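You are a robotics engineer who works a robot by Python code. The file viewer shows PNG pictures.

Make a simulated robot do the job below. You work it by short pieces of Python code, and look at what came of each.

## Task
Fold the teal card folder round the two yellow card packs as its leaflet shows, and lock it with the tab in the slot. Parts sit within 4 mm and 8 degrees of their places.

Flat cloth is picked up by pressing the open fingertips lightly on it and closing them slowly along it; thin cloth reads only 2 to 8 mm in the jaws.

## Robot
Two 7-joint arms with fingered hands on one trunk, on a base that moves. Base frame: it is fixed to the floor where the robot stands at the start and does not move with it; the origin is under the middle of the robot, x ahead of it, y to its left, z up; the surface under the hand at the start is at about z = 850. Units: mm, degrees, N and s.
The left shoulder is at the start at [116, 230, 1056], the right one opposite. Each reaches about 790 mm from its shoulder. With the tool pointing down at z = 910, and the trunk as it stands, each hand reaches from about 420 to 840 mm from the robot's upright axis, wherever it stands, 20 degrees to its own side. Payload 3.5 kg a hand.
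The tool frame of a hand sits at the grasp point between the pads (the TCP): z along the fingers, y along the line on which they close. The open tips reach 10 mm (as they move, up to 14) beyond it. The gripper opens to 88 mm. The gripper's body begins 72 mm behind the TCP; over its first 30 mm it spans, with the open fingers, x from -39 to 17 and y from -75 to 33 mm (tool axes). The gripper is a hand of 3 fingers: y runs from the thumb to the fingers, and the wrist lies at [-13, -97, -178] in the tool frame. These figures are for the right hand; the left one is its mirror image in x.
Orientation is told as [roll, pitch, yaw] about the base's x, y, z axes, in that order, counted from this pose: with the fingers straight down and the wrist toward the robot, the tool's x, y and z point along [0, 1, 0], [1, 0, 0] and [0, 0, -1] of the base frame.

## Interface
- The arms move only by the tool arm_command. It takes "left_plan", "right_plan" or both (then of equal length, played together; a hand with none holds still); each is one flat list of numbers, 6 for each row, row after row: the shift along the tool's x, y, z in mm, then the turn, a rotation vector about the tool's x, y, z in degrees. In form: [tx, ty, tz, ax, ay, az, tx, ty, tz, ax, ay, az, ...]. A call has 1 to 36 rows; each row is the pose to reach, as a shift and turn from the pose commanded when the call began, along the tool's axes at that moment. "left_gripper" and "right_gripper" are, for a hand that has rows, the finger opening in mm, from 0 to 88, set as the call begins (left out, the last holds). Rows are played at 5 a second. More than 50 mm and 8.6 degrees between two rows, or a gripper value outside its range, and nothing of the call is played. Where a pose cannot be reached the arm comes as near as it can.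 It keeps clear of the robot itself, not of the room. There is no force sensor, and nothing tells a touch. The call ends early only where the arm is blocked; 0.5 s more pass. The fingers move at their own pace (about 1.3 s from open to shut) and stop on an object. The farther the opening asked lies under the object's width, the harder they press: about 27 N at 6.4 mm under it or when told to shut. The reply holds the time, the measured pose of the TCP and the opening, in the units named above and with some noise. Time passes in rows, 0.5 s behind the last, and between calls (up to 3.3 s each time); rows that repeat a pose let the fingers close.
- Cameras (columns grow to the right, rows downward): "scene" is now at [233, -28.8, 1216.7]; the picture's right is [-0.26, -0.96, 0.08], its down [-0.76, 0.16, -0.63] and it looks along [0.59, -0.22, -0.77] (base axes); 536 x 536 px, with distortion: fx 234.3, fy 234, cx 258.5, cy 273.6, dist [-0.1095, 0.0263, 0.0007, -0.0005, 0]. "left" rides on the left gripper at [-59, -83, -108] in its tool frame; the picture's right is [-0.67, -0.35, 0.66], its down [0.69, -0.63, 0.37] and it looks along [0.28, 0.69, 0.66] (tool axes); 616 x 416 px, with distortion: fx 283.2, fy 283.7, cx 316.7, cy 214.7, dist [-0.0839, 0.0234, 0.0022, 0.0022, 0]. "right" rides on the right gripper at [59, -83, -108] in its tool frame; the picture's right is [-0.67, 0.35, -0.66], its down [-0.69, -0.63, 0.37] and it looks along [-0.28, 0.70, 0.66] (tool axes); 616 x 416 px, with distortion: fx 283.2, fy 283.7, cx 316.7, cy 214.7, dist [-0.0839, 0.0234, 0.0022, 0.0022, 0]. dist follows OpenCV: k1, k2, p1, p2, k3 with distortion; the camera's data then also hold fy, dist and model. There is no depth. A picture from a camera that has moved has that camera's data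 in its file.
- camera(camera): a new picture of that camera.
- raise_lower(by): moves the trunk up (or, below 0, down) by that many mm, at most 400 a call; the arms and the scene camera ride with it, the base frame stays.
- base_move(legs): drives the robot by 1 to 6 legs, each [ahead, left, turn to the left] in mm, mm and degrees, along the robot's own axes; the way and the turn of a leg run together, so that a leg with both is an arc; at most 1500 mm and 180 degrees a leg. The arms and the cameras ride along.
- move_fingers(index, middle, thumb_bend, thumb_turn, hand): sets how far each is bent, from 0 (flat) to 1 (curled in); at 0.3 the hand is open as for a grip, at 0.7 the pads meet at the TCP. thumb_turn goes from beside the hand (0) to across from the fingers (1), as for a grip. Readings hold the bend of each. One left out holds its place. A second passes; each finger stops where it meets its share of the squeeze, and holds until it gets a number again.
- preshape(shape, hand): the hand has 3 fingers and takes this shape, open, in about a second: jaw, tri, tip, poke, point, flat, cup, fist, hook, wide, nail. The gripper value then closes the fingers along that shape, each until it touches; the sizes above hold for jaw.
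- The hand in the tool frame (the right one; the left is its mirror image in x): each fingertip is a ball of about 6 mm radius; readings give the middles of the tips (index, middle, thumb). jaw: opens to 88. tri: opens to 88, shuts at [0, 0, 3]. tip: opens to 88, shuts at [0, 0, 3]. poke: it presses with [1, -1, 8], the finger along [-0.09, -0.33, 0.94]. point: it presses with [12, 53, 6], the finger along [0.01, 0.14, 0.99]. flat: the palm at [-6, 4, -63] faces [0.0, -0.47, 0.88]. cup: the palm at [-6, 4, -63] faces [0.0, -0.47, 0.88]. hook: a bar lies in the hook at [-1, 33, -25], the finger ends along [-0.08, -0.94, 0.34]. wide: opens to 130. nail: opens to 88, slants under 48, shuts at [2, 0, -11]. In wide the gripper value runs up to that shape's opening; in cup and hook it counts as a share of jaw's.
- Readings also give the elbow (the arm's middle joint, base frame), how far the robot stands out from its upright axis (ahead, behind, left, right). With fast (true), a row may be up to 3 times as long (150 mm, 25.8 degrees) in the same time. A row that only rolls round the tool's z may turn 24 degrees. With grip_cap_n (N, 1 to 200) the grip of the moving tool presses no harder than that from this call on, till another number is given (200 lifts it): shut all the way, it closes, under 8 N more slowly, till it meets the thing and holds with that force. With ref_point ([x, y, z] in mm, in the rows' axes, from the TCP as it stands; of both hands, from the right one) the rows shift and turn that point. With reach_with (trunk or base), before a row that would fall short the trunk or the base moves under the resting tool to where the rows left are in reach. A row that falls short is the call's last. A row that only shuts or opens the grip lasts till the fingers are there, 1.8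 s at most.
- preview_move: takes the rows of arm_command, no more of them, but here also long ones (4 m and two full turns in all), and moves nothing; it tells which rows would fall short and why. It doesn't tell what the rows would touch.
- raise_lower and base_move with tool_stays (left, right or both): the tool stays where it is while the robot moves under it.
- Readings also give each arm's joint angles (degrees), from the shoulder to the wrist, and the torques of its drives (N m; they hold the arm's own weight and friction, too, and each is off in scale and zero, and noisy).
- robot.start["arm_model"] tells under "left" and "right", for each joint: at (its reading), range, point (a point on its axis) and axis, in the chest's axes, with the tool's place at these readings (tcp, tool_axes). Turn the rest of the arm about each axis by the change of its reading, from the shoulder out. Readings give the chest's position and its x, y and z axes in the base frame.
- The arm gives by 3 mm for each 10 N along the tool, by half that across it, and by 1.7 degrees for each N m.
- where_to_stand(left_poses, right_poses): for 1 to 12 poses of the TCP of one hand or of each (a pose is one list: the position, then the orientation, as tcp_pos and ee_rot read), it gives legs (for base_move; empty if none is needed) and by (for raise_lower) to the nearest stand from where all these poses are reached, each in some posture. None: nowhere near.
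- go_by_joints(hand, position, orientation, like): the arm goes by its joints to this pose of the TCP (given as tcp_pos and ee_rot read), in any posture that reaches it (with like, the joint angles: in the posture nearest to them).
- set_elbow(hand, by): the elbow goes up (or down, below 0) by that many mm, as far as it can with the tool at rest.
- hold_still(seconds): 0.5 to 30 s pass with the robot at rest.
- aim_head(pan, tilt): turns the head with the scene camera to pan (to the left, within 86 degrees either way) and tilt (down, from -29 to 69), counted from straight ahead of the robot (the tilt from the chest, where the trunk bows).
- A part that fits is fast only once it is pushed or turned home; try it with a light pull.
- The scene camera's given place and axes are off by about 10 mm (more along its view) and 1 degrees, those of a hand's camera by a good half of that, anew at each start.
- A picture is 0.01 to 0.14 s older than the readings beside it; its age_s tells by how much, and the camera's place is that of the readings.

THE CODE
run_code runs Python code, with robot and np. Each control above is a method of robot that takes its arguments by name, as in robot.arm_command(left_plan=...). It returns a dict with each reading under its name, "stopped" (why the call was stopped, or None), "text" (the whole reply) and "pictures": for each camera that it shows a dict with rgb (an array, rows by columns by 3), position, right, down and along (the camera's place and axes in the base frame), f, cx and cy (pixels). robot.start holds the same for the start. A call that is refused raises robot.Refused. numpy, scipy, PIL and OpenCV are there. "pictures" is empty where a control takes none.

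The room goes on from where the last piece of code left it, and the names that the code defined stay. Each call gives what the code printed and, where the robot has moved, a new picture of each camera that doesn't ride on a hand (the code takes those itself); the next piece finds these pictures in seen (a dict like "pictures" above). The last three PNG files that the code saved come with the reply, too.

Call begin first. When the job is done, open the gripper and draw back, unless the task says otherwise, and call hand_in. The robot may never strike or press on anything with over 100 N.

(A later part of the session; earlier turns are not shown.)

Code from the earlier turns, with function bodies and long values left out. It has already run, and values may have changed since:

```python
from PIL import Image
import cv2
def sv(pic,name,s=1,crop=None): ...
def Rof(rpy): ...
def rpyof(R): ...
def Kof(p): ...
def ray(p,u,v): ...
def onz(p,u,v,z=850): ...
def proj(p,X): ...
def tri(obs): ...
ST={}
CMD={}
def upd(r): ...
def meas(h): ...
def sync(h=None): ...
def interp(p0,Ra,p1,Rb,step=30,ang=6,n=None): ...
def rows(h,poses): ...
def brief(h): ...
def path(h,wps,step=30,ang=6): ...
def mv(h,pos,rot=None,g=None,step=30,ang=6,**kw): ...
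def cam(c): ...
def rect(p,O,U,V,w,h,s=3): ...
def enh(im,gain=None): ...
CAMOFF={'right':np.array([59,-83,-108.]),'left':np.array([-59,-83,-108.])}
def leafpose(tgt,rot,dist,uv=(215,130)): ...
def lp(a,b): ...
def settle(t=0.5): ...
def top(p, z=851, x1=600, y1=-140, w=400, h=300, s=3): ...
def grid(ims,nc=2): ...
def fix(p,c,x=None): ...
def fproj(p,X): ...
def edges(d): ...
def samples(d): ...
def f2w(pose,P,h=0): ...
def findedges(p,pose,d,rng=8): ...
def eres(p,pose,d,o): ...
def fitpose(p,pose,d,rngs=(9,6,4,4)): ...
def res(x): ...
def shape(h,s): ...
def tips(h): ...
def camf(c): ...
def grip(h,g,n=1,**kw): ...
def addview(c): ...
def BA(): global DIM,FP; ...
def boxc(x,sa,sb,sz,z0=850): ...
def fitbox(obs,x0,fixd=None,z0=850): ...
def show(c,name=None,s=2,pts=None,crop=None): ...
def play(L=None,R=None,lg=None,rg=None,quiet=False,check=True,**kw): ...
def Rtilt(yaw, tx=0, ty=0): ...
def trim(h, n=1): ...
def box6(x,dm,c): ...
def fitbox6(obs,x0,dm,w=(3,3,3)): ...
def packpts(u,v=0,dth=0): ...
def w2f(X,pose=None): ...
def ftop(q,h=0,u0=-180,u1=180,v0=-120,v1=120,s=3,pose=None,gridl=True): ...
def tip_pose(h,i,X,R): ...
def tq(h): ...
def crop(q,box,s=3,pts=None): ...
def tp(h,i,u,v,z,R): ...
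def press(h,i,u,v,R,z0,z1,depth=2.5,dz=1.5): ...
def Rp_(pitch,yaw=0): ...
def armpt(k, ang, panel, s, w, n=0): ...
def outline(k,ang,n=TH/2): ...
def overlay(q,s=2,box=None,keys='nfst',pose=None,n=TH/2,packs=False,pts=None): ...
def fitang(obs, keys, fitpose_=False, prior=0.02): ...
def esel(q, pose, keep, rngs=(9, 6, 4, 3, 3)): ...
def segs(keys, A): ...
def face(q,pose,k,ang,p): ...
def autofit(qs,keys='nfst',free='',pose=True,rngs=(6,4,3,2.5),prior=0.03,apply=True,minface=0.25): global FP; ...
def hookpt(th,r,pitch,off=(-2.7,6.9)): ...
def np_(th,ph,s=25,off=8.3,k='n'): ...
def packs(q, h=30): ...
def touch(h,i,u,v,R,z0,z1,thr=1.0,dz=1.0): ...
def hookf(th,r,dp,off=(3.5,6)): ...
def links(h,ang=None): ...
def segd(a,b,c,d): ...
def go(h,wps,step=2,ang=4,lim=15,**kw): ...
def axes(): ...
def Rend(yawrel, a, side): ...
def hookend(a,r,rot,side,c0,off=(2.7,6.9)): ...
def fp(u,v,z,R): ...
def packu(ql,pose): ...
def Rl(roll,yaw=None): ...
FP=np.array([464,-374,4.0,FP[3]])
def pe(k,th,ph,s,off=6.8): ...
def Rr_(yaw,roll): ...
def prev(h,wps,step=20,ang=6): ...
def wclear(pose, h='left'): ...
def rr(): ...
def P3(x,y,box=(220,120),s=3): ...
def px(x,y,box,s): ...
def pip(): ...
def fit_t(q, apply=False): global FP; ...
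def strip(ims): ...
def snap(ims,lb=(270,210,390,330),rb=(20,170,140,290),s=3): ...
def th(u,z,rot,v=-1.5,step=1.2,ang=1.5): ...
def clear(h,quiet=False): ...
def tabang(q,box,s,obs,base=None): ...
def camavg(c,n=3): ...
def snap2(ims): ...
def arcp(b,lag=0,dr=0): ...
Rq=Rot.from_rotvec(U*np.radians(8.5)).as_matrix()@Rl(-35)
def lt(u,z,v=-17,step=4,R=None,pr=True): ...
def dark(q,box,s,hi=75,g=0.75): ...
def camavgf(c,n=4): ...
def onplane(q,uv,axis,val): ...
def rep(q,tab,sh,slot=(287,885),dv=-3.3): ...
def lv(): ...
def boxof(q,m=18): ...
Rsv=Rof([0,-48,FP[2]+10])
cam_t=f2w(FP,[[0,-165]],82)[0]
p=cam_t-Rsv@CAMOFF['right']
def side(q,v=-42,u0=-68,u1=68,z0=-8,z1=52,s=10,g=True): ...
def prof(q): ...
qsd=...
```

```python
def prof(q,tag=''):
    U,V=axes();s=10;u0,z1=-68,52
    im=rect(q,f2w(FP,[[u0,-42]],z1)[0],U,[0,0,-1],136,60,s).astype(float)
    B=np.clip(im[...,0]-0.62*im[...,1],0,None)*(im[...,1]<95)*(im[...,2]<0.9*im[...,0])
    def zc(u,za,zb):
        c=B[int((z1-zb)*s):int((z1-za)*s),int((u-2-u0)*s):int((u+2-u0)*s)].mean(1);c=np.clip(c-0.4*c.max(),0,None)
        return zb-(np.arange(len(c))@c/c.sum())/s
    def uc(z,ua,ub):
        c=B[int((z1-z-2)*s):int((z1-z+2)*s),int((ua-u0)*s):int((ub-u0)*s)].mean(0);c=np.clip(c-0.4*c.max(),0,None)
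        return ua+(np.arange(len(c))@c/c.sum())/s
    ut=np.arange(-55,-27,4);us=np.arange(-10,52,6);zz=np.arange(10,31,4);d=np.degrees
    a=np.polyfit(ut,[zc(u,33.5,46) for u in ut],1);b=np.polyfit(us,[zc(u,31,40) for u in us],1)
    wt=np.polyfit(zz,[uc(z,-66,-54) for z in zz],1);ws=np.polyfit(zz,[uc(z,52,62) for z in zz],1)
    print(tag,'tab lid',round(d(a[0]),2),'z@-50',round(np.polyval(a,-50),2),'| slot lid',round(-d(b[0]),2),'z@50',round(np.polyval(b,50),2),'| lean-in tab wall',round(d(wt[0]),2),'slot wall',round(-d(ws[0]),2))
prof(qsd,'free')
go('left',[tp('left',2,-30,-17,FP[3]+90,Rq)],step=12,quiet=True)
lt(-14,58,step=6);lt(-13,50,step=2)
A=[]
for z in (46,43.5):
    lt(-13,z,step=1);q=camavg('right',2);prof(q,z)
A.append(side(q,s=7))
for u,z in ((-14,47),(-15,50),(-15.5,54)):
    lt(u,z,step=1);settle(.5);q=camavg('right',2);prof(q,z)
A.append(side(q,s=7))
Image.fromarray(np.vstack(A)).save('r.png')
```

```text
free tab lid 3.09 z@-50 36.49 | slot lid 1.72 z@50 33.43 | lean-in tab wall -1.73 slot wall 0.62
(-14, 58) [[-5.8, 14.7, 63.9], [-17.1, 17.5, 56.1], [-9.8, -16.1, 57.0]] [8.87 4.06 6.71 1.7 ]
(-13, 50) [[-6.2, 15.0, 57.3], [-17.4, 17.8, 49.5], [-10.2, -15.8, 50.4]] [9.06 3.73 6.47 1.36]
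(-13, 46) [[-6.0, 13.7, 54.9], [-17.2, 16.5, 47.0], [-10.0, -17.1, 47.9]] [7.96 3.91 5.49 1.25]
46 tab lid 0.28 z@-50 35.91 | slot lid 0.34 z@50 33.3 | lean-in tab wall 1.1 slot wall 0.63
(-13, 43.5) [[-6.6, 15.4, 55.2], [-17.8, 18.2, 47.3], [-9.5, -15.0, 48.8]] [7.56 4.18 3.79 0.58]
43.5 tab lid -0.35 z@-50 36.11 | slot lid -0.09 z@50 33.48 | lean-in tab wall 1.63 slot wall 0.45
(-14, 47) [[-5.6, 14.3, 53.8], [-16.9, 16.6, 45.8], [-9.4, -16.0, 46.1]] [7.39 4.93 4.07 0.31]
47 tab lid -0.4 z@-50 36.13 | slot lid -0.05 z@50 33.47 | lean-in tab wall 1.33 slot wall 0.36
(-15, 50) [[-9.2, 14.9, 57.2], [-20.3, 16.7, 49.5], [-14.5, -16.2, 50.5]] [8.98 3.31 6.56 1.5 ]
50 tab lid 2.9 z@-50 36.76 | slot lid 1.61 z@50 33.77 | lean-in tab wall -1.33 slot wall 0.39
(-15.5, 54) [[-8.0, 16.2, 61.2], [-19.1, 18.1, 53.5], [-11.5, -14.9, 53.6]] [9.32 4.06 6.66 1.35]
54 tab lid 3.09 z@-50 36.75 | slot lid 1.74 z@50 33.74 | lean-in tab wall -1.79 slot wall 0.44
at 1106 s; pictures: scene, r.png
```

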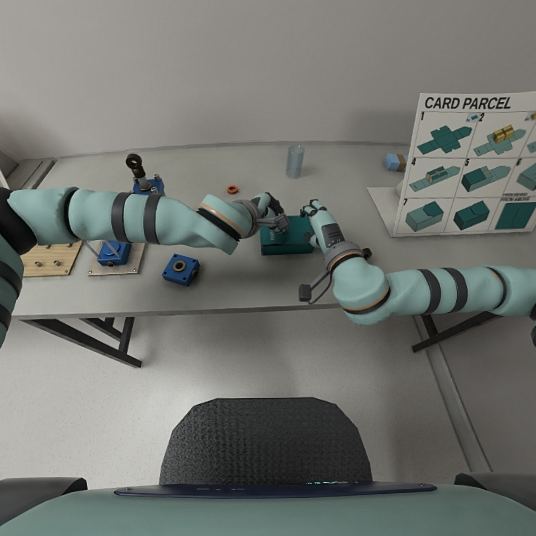

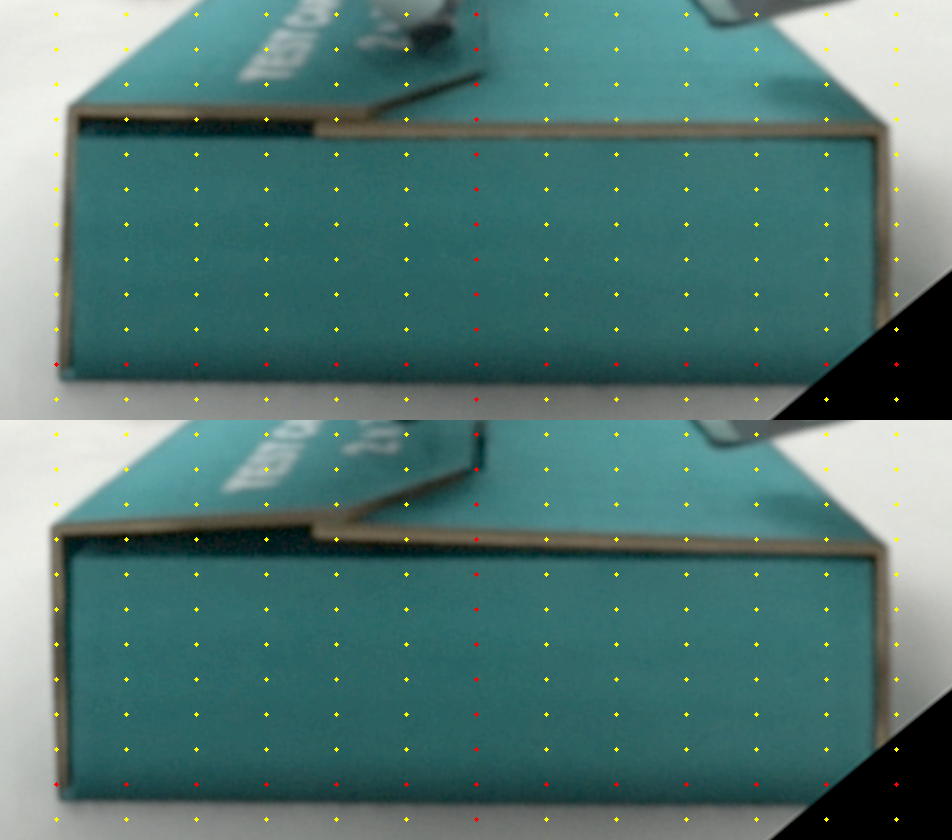

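```python
lt(-20,75)
go('left',[fp(-120,-10,FP[3]+150,Rof([-20,0,-10]))],step=15)
settle(3)
q=camavg('right',3)
prof(q,'free')
from PIL import Image
Image.fromarray(side(q)).save('side_final.png')
Image.fromarray(q['rgb'].astype(np.uint8)).resize((1232,832),Image.LANCZOS).save('right_final.png')
print(w2f(tips('right')).round(1))
```

```text
(-20, 75) [[-11.9, 15.2, 82.4], [-22.9, 17.1, 74.7], [-15.3, -15.9, 74.8]] [9.34 4.08 6.66 0.87]
left: pos [ 444.9 -260.2 1002.5] rot [-20.3  -0.2  -9.8] err [-0.81 -1.53  1.59] ang 0.4 gap 20.5
free tab lid 2.85 z@-50 36.75 | slot lid 1.67 z@50 33.77 | lean-in tab wall -1.66 slot wall 0.4
[[ 26.5  -4.7  84.1]
 [ 40.6  -2.3  85.3]
 [ 36.4 -33.   53.8]]
at 1113 s; pictures: scene, side_final.png, right_final.png
```

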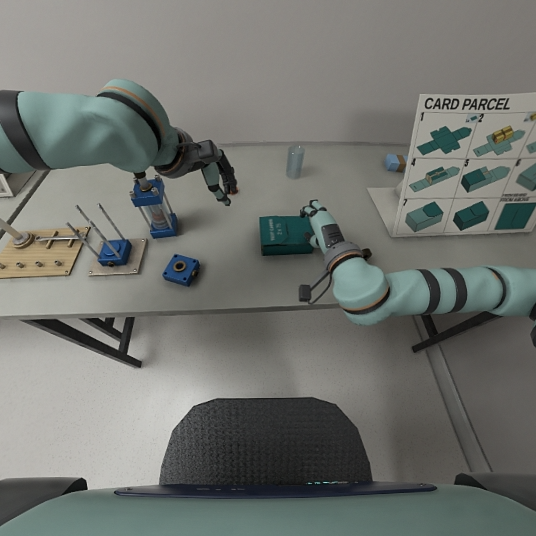

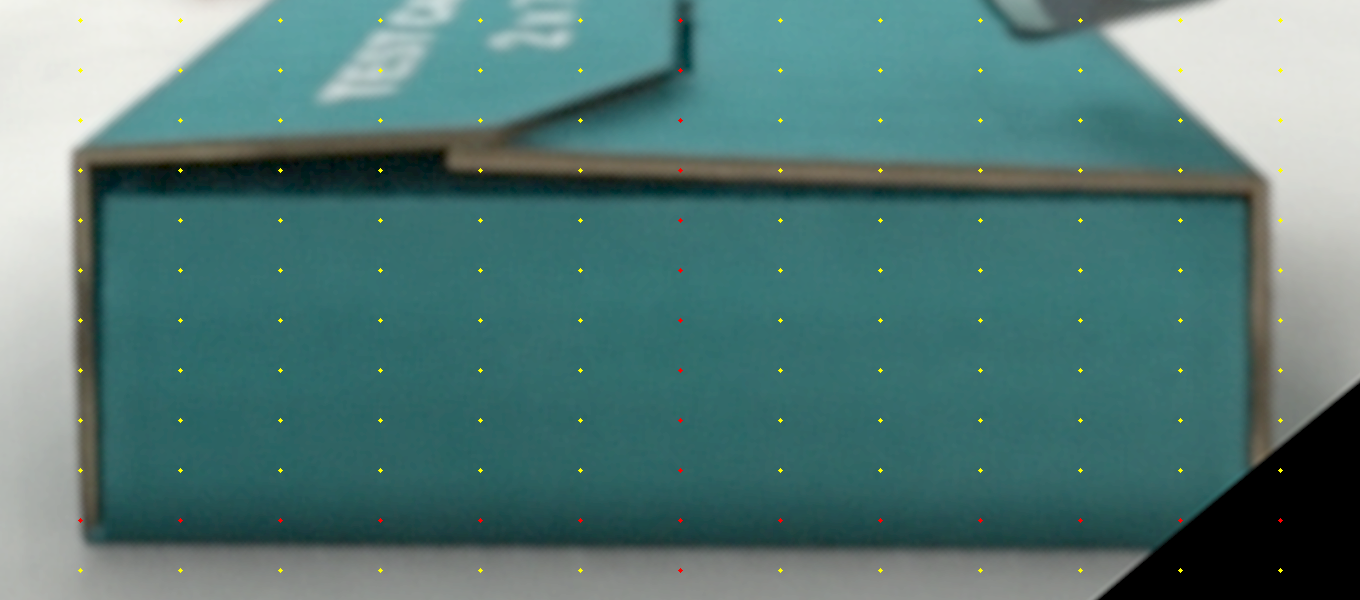

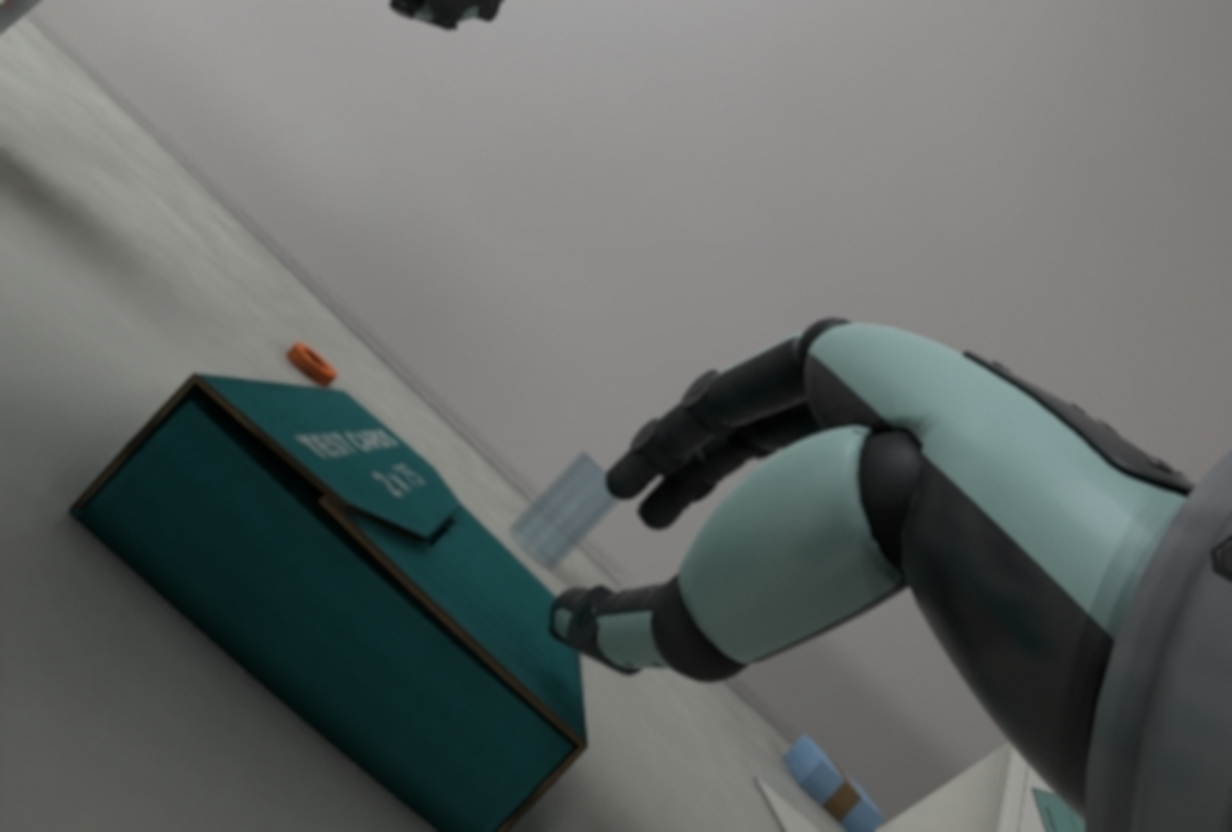

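```python
p,R=CMD['right']
go('right',[(p+np.array([0,0,90.]),R)],step=10)
go('right',[fp(70,-20,FP[3]+170,Rof([0,-20,FP[2]+10]))],step=12)
grip('right',88,3)
grip('left',88,3)
settle(2)
qr=camavg('right',3);ql=camavg('left',3)
Image.fromarray(qr['rgb'].astype(np.uint8)).resize((1232,832),Image.LANCZOS).save('right_final.png')
Image.fromarray(ql['rgb'].astype(np.uint8)).resize((1232,832),Image.LANCZOS).save('left_final.png')
print(w2f(tips('right')).round(1),w2f(tips('left')).round(1))
```

```text
right: pos [ 445.6 -413.5 1011. ] rot [  0.5 -47.4  13.1] err [ 2.    0.08 -1.33] ang 0.7 gap 29.5
right: pos [ 449.4 -449.3 1020.9] rot [ -0.1 -19.7  13.4] err [ 2.74 -0.36 -0.01] ang 0.3 gap 29.5
right gap 80.1 [[4.9, 49.3, 1.7], [-9.4, 48.9, 3.9], [-0.1, -49.6, 0.4]] [0.31, 0.3, 0.36, 0.97]
left gap 79.8 [[-5.2, 49.1, 1.8], [8.8, 48.8, 3.1], [0.1, -49.7, 1.5]] [0.31, 0.3, 0.35, 0.97]
[[ 57.6  28.3 185.3]
 [ 71.6  31.2 183.1]
 [ 78.9 -62.9 153.2]] [[-101.9   35.3  150.9]
 [-114.3   37.9  144.8]
 [-129.2  -59.8  149.2]]
at 1135 s; pictures: scene, right_final.png, left_final.png
```

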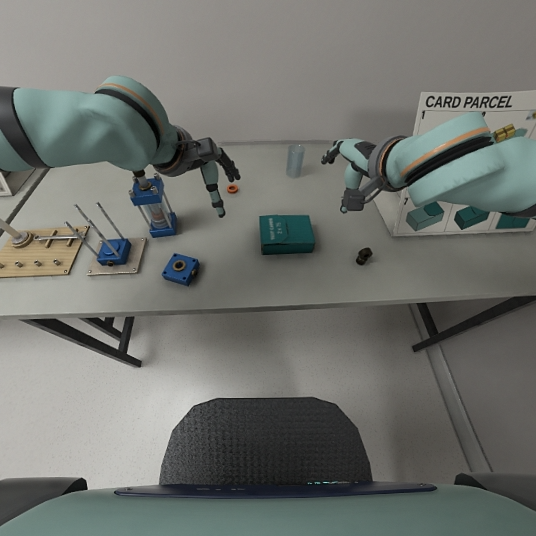

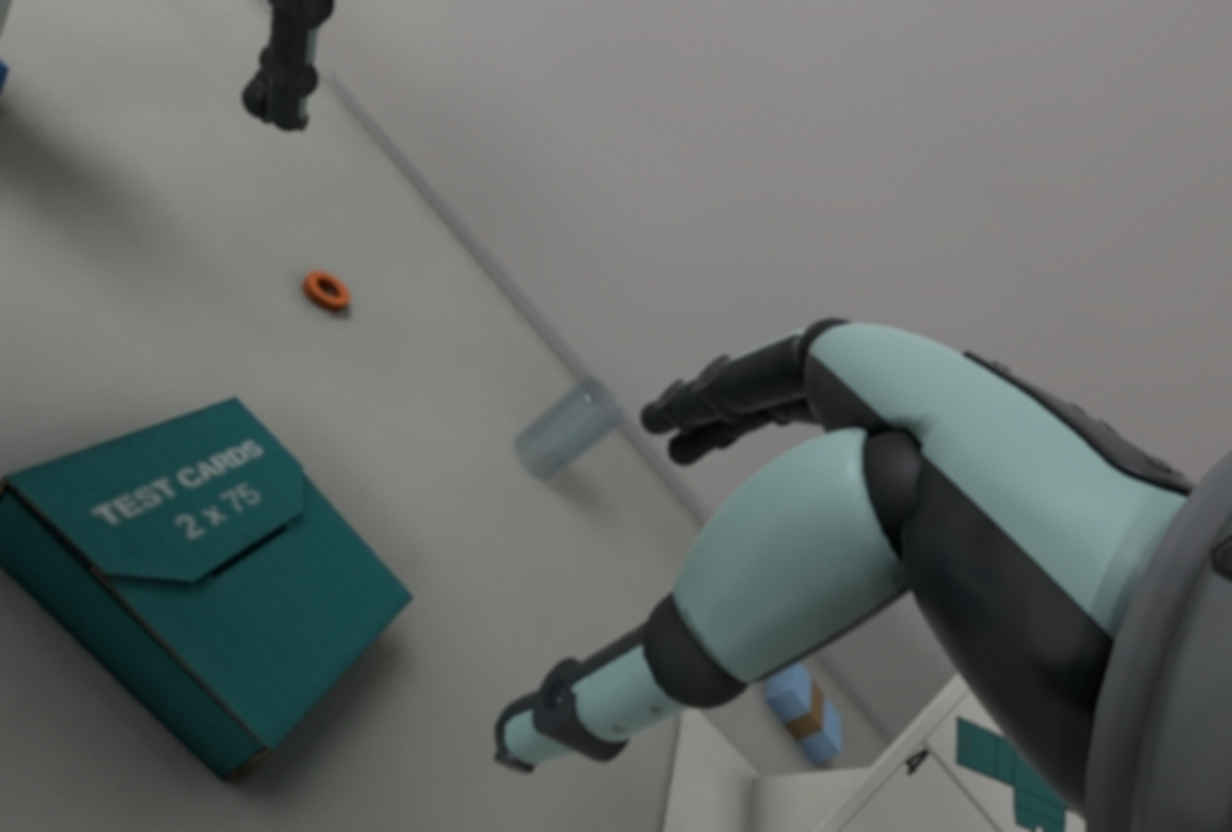

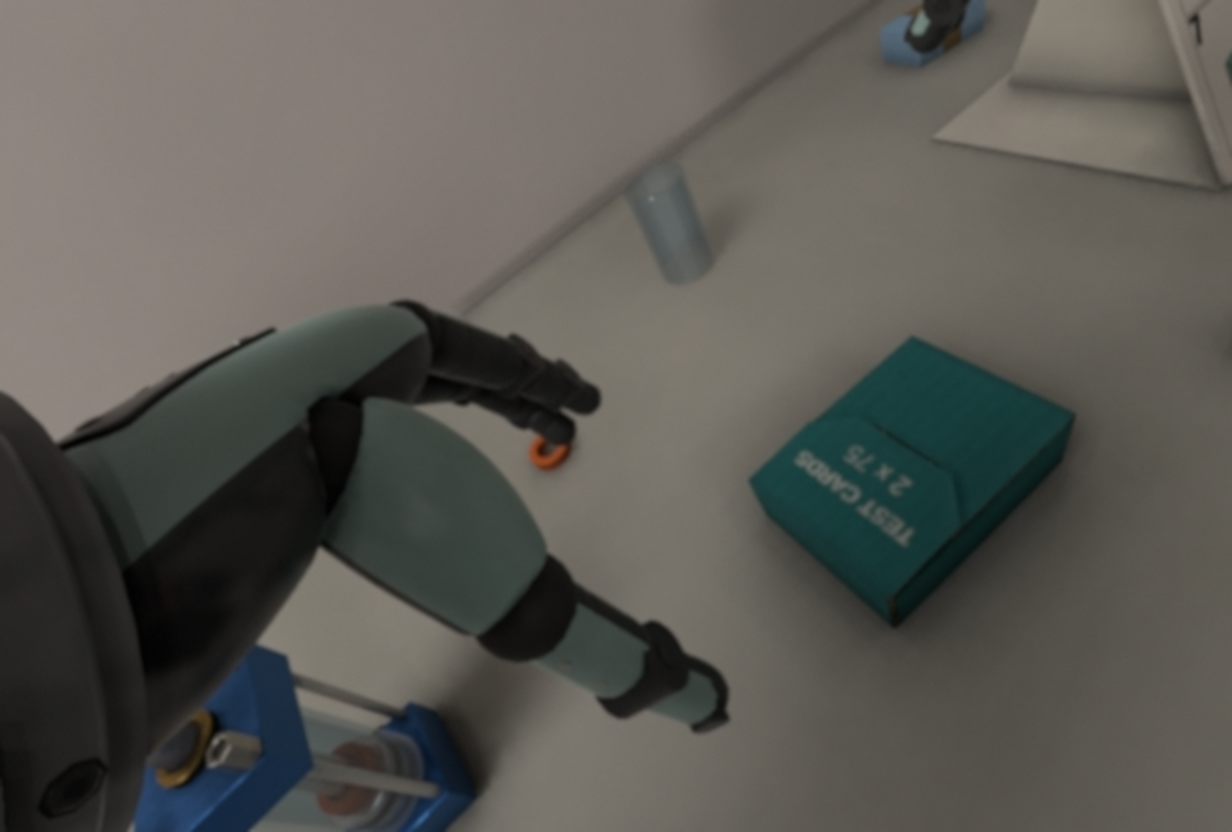

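```python
robot.hold_still(seconds=15)
qs=camavg('scene',3)
q0=robot.start['pictures']['scene']
print(q0.keys(), q0['position'], qs['position'])
def top(q):
    return rect(q,np.array([850.,250.,851.]),np.array([0,-1.,0]),np.array([-1.,0,0]),1100,560,1)
try:
    a=top(q0);b=top(qs)
    Image.fromarray(np.vstack([a,b]).astype(np.uint8)).save('cmp.png')
except Exception as e: print('err',e)
Image.fromarray(q0['rgb'].astype(np.uint8)).resize((1072,1072),Image.LANCZOS).save('start_scene.png')
```

```text
dict_keys(['position', 'right', 'down', 'along', 'f', 'cx', 'cy', 'fy', 'dist', 'model', 'age_s', 'rgb']) [ 233.   -28.8 1216.7] [ 106.5 -323.7 1275.8]
at 1154 s; pictures: scene, cmp.png, start_scene.png
```

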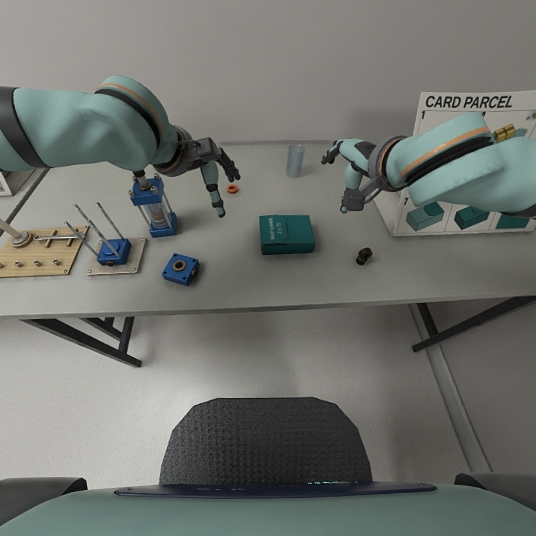

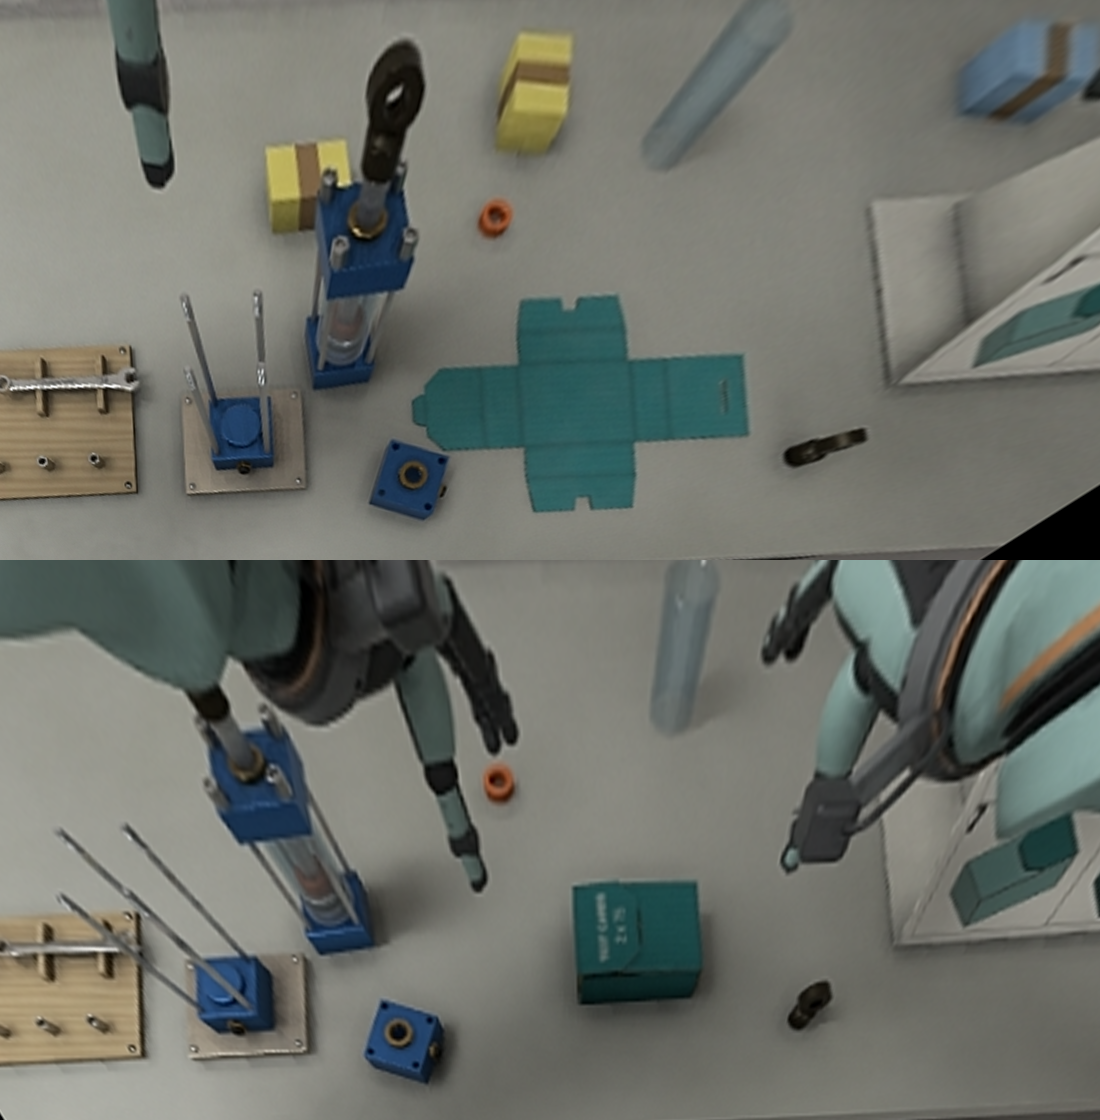

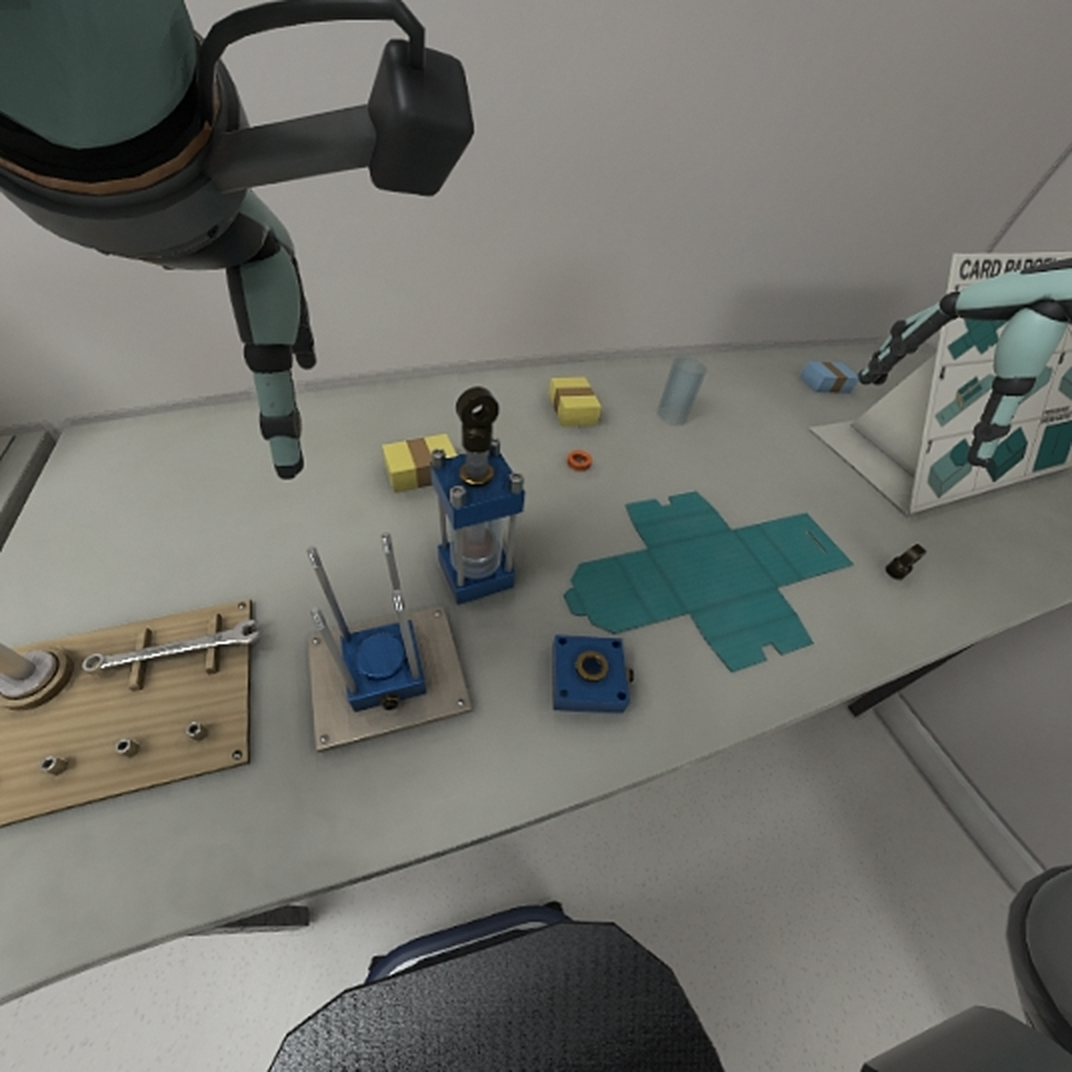

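```python
p,R=CMD['left'];go('left',[(p+np.array([0,0,60.]),R)],step=10)
p,R=CMD['right'];go('right',[(p+np.array([0,0,50.]),R)],step=10)
settle(3)
ql=camavg('left',3);qr=camavg('right',3)
U,V=axes()
def topv(q): return rect(q,f2w(FP,[[-80,65]],FP[3]+37)[0],U,-np.array(V),160,130,5)
im=np.hstack([topv(ql),topv(qr)]).astype(float)
Image.fromarray((np.clip(im/170,0,1)**0.7*255).astype(np.uint8)).save('top_final.png')
print(ST['left_finger_gap'],ST['right_finger_gap'])
```

```text
left: pos [ 446.9 -259.8 1061.5] rot [-20.3  -0.1  -9.8] err [ 1.19 -1.13  0.59] ang 0.4 gap 79.8
right: pos [ 447.6 -449.2 1070.4] rot [ -0.1 -19.7  13.4] err [ 0.94 -0.26 -0.51] ang 0.3 gap 80.1
79.8 80.1
at 1167 s; pictures: scene, top_final.png
```

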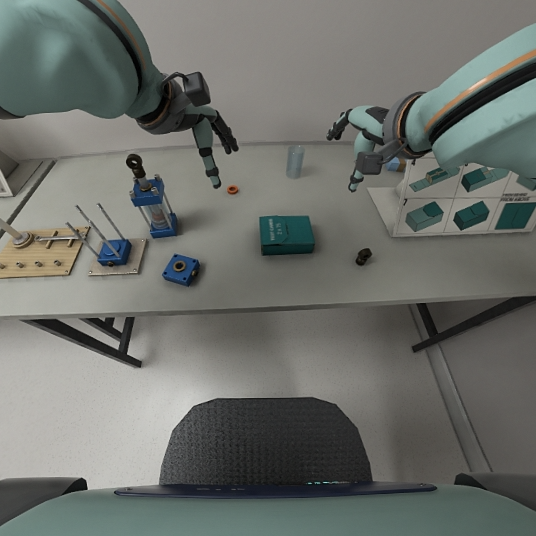

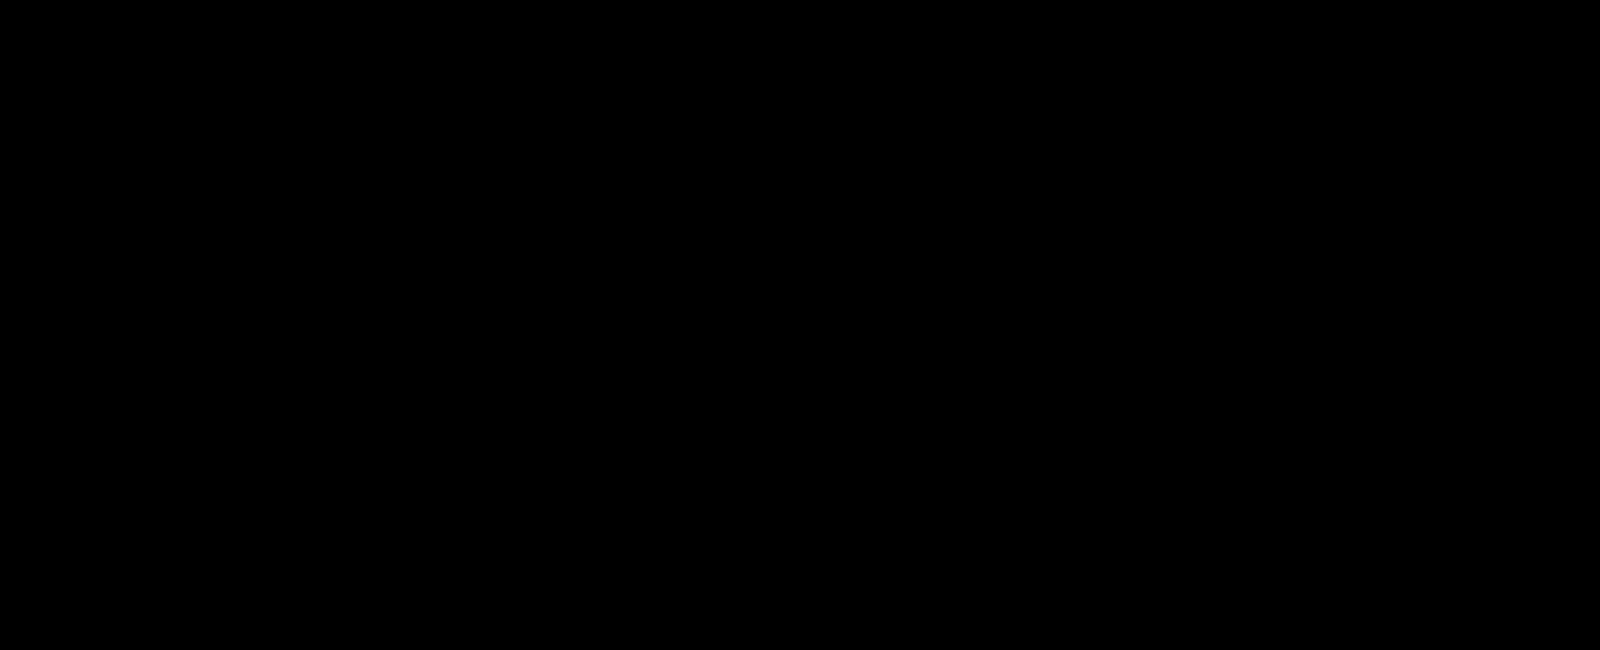

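```python
def topv(q): return rect(q,f2w(FP,[[-80,65]],37)[0],U,-np.array(V),160,130,5)
im=np.hstack([topv(ql),topv(qr)]).astype(float)
Image.fromarray((np.clip(im/170,0,1)**0.7*255).astype(np.uint8)).save('top_final.png')
```

```text
at 1167 s; pictures: top_final.png
```

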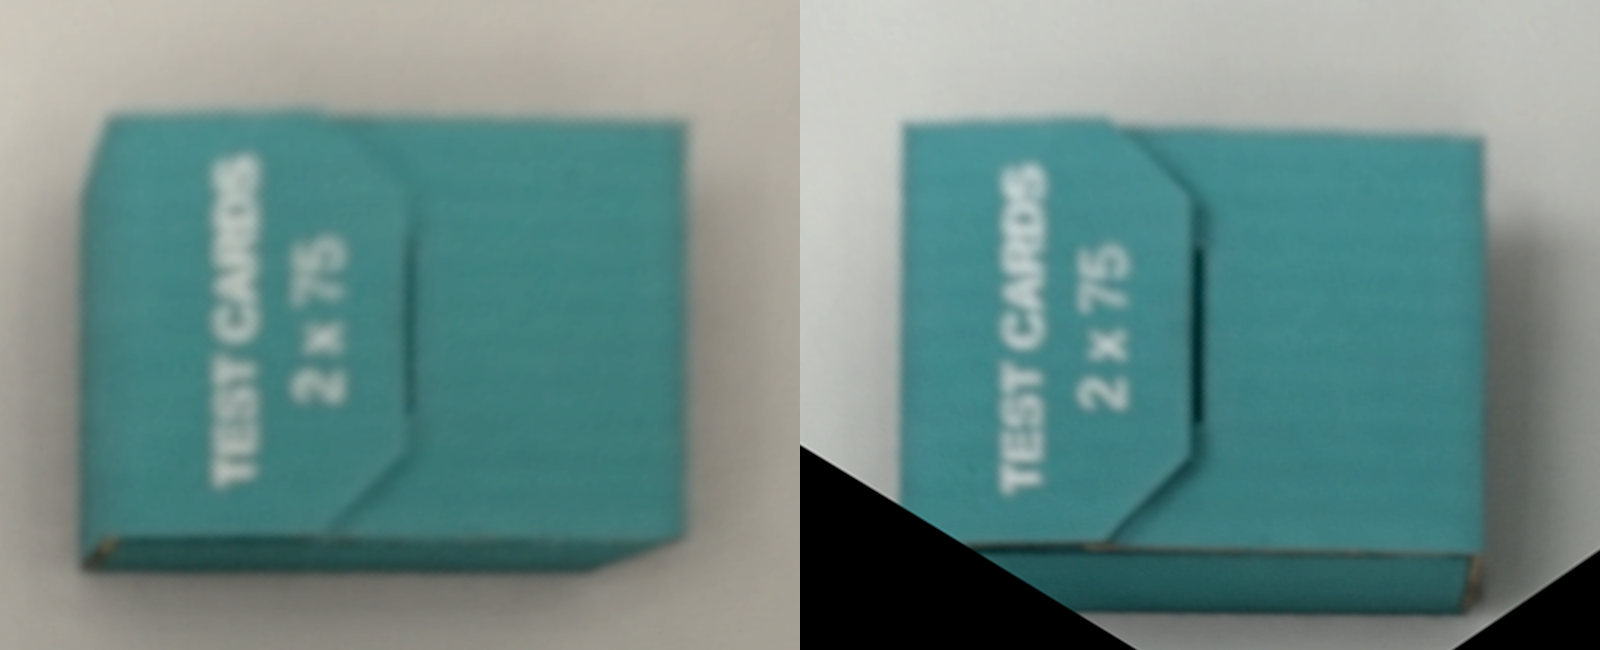

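Request:
hand_in()

```text
Handed in.
```

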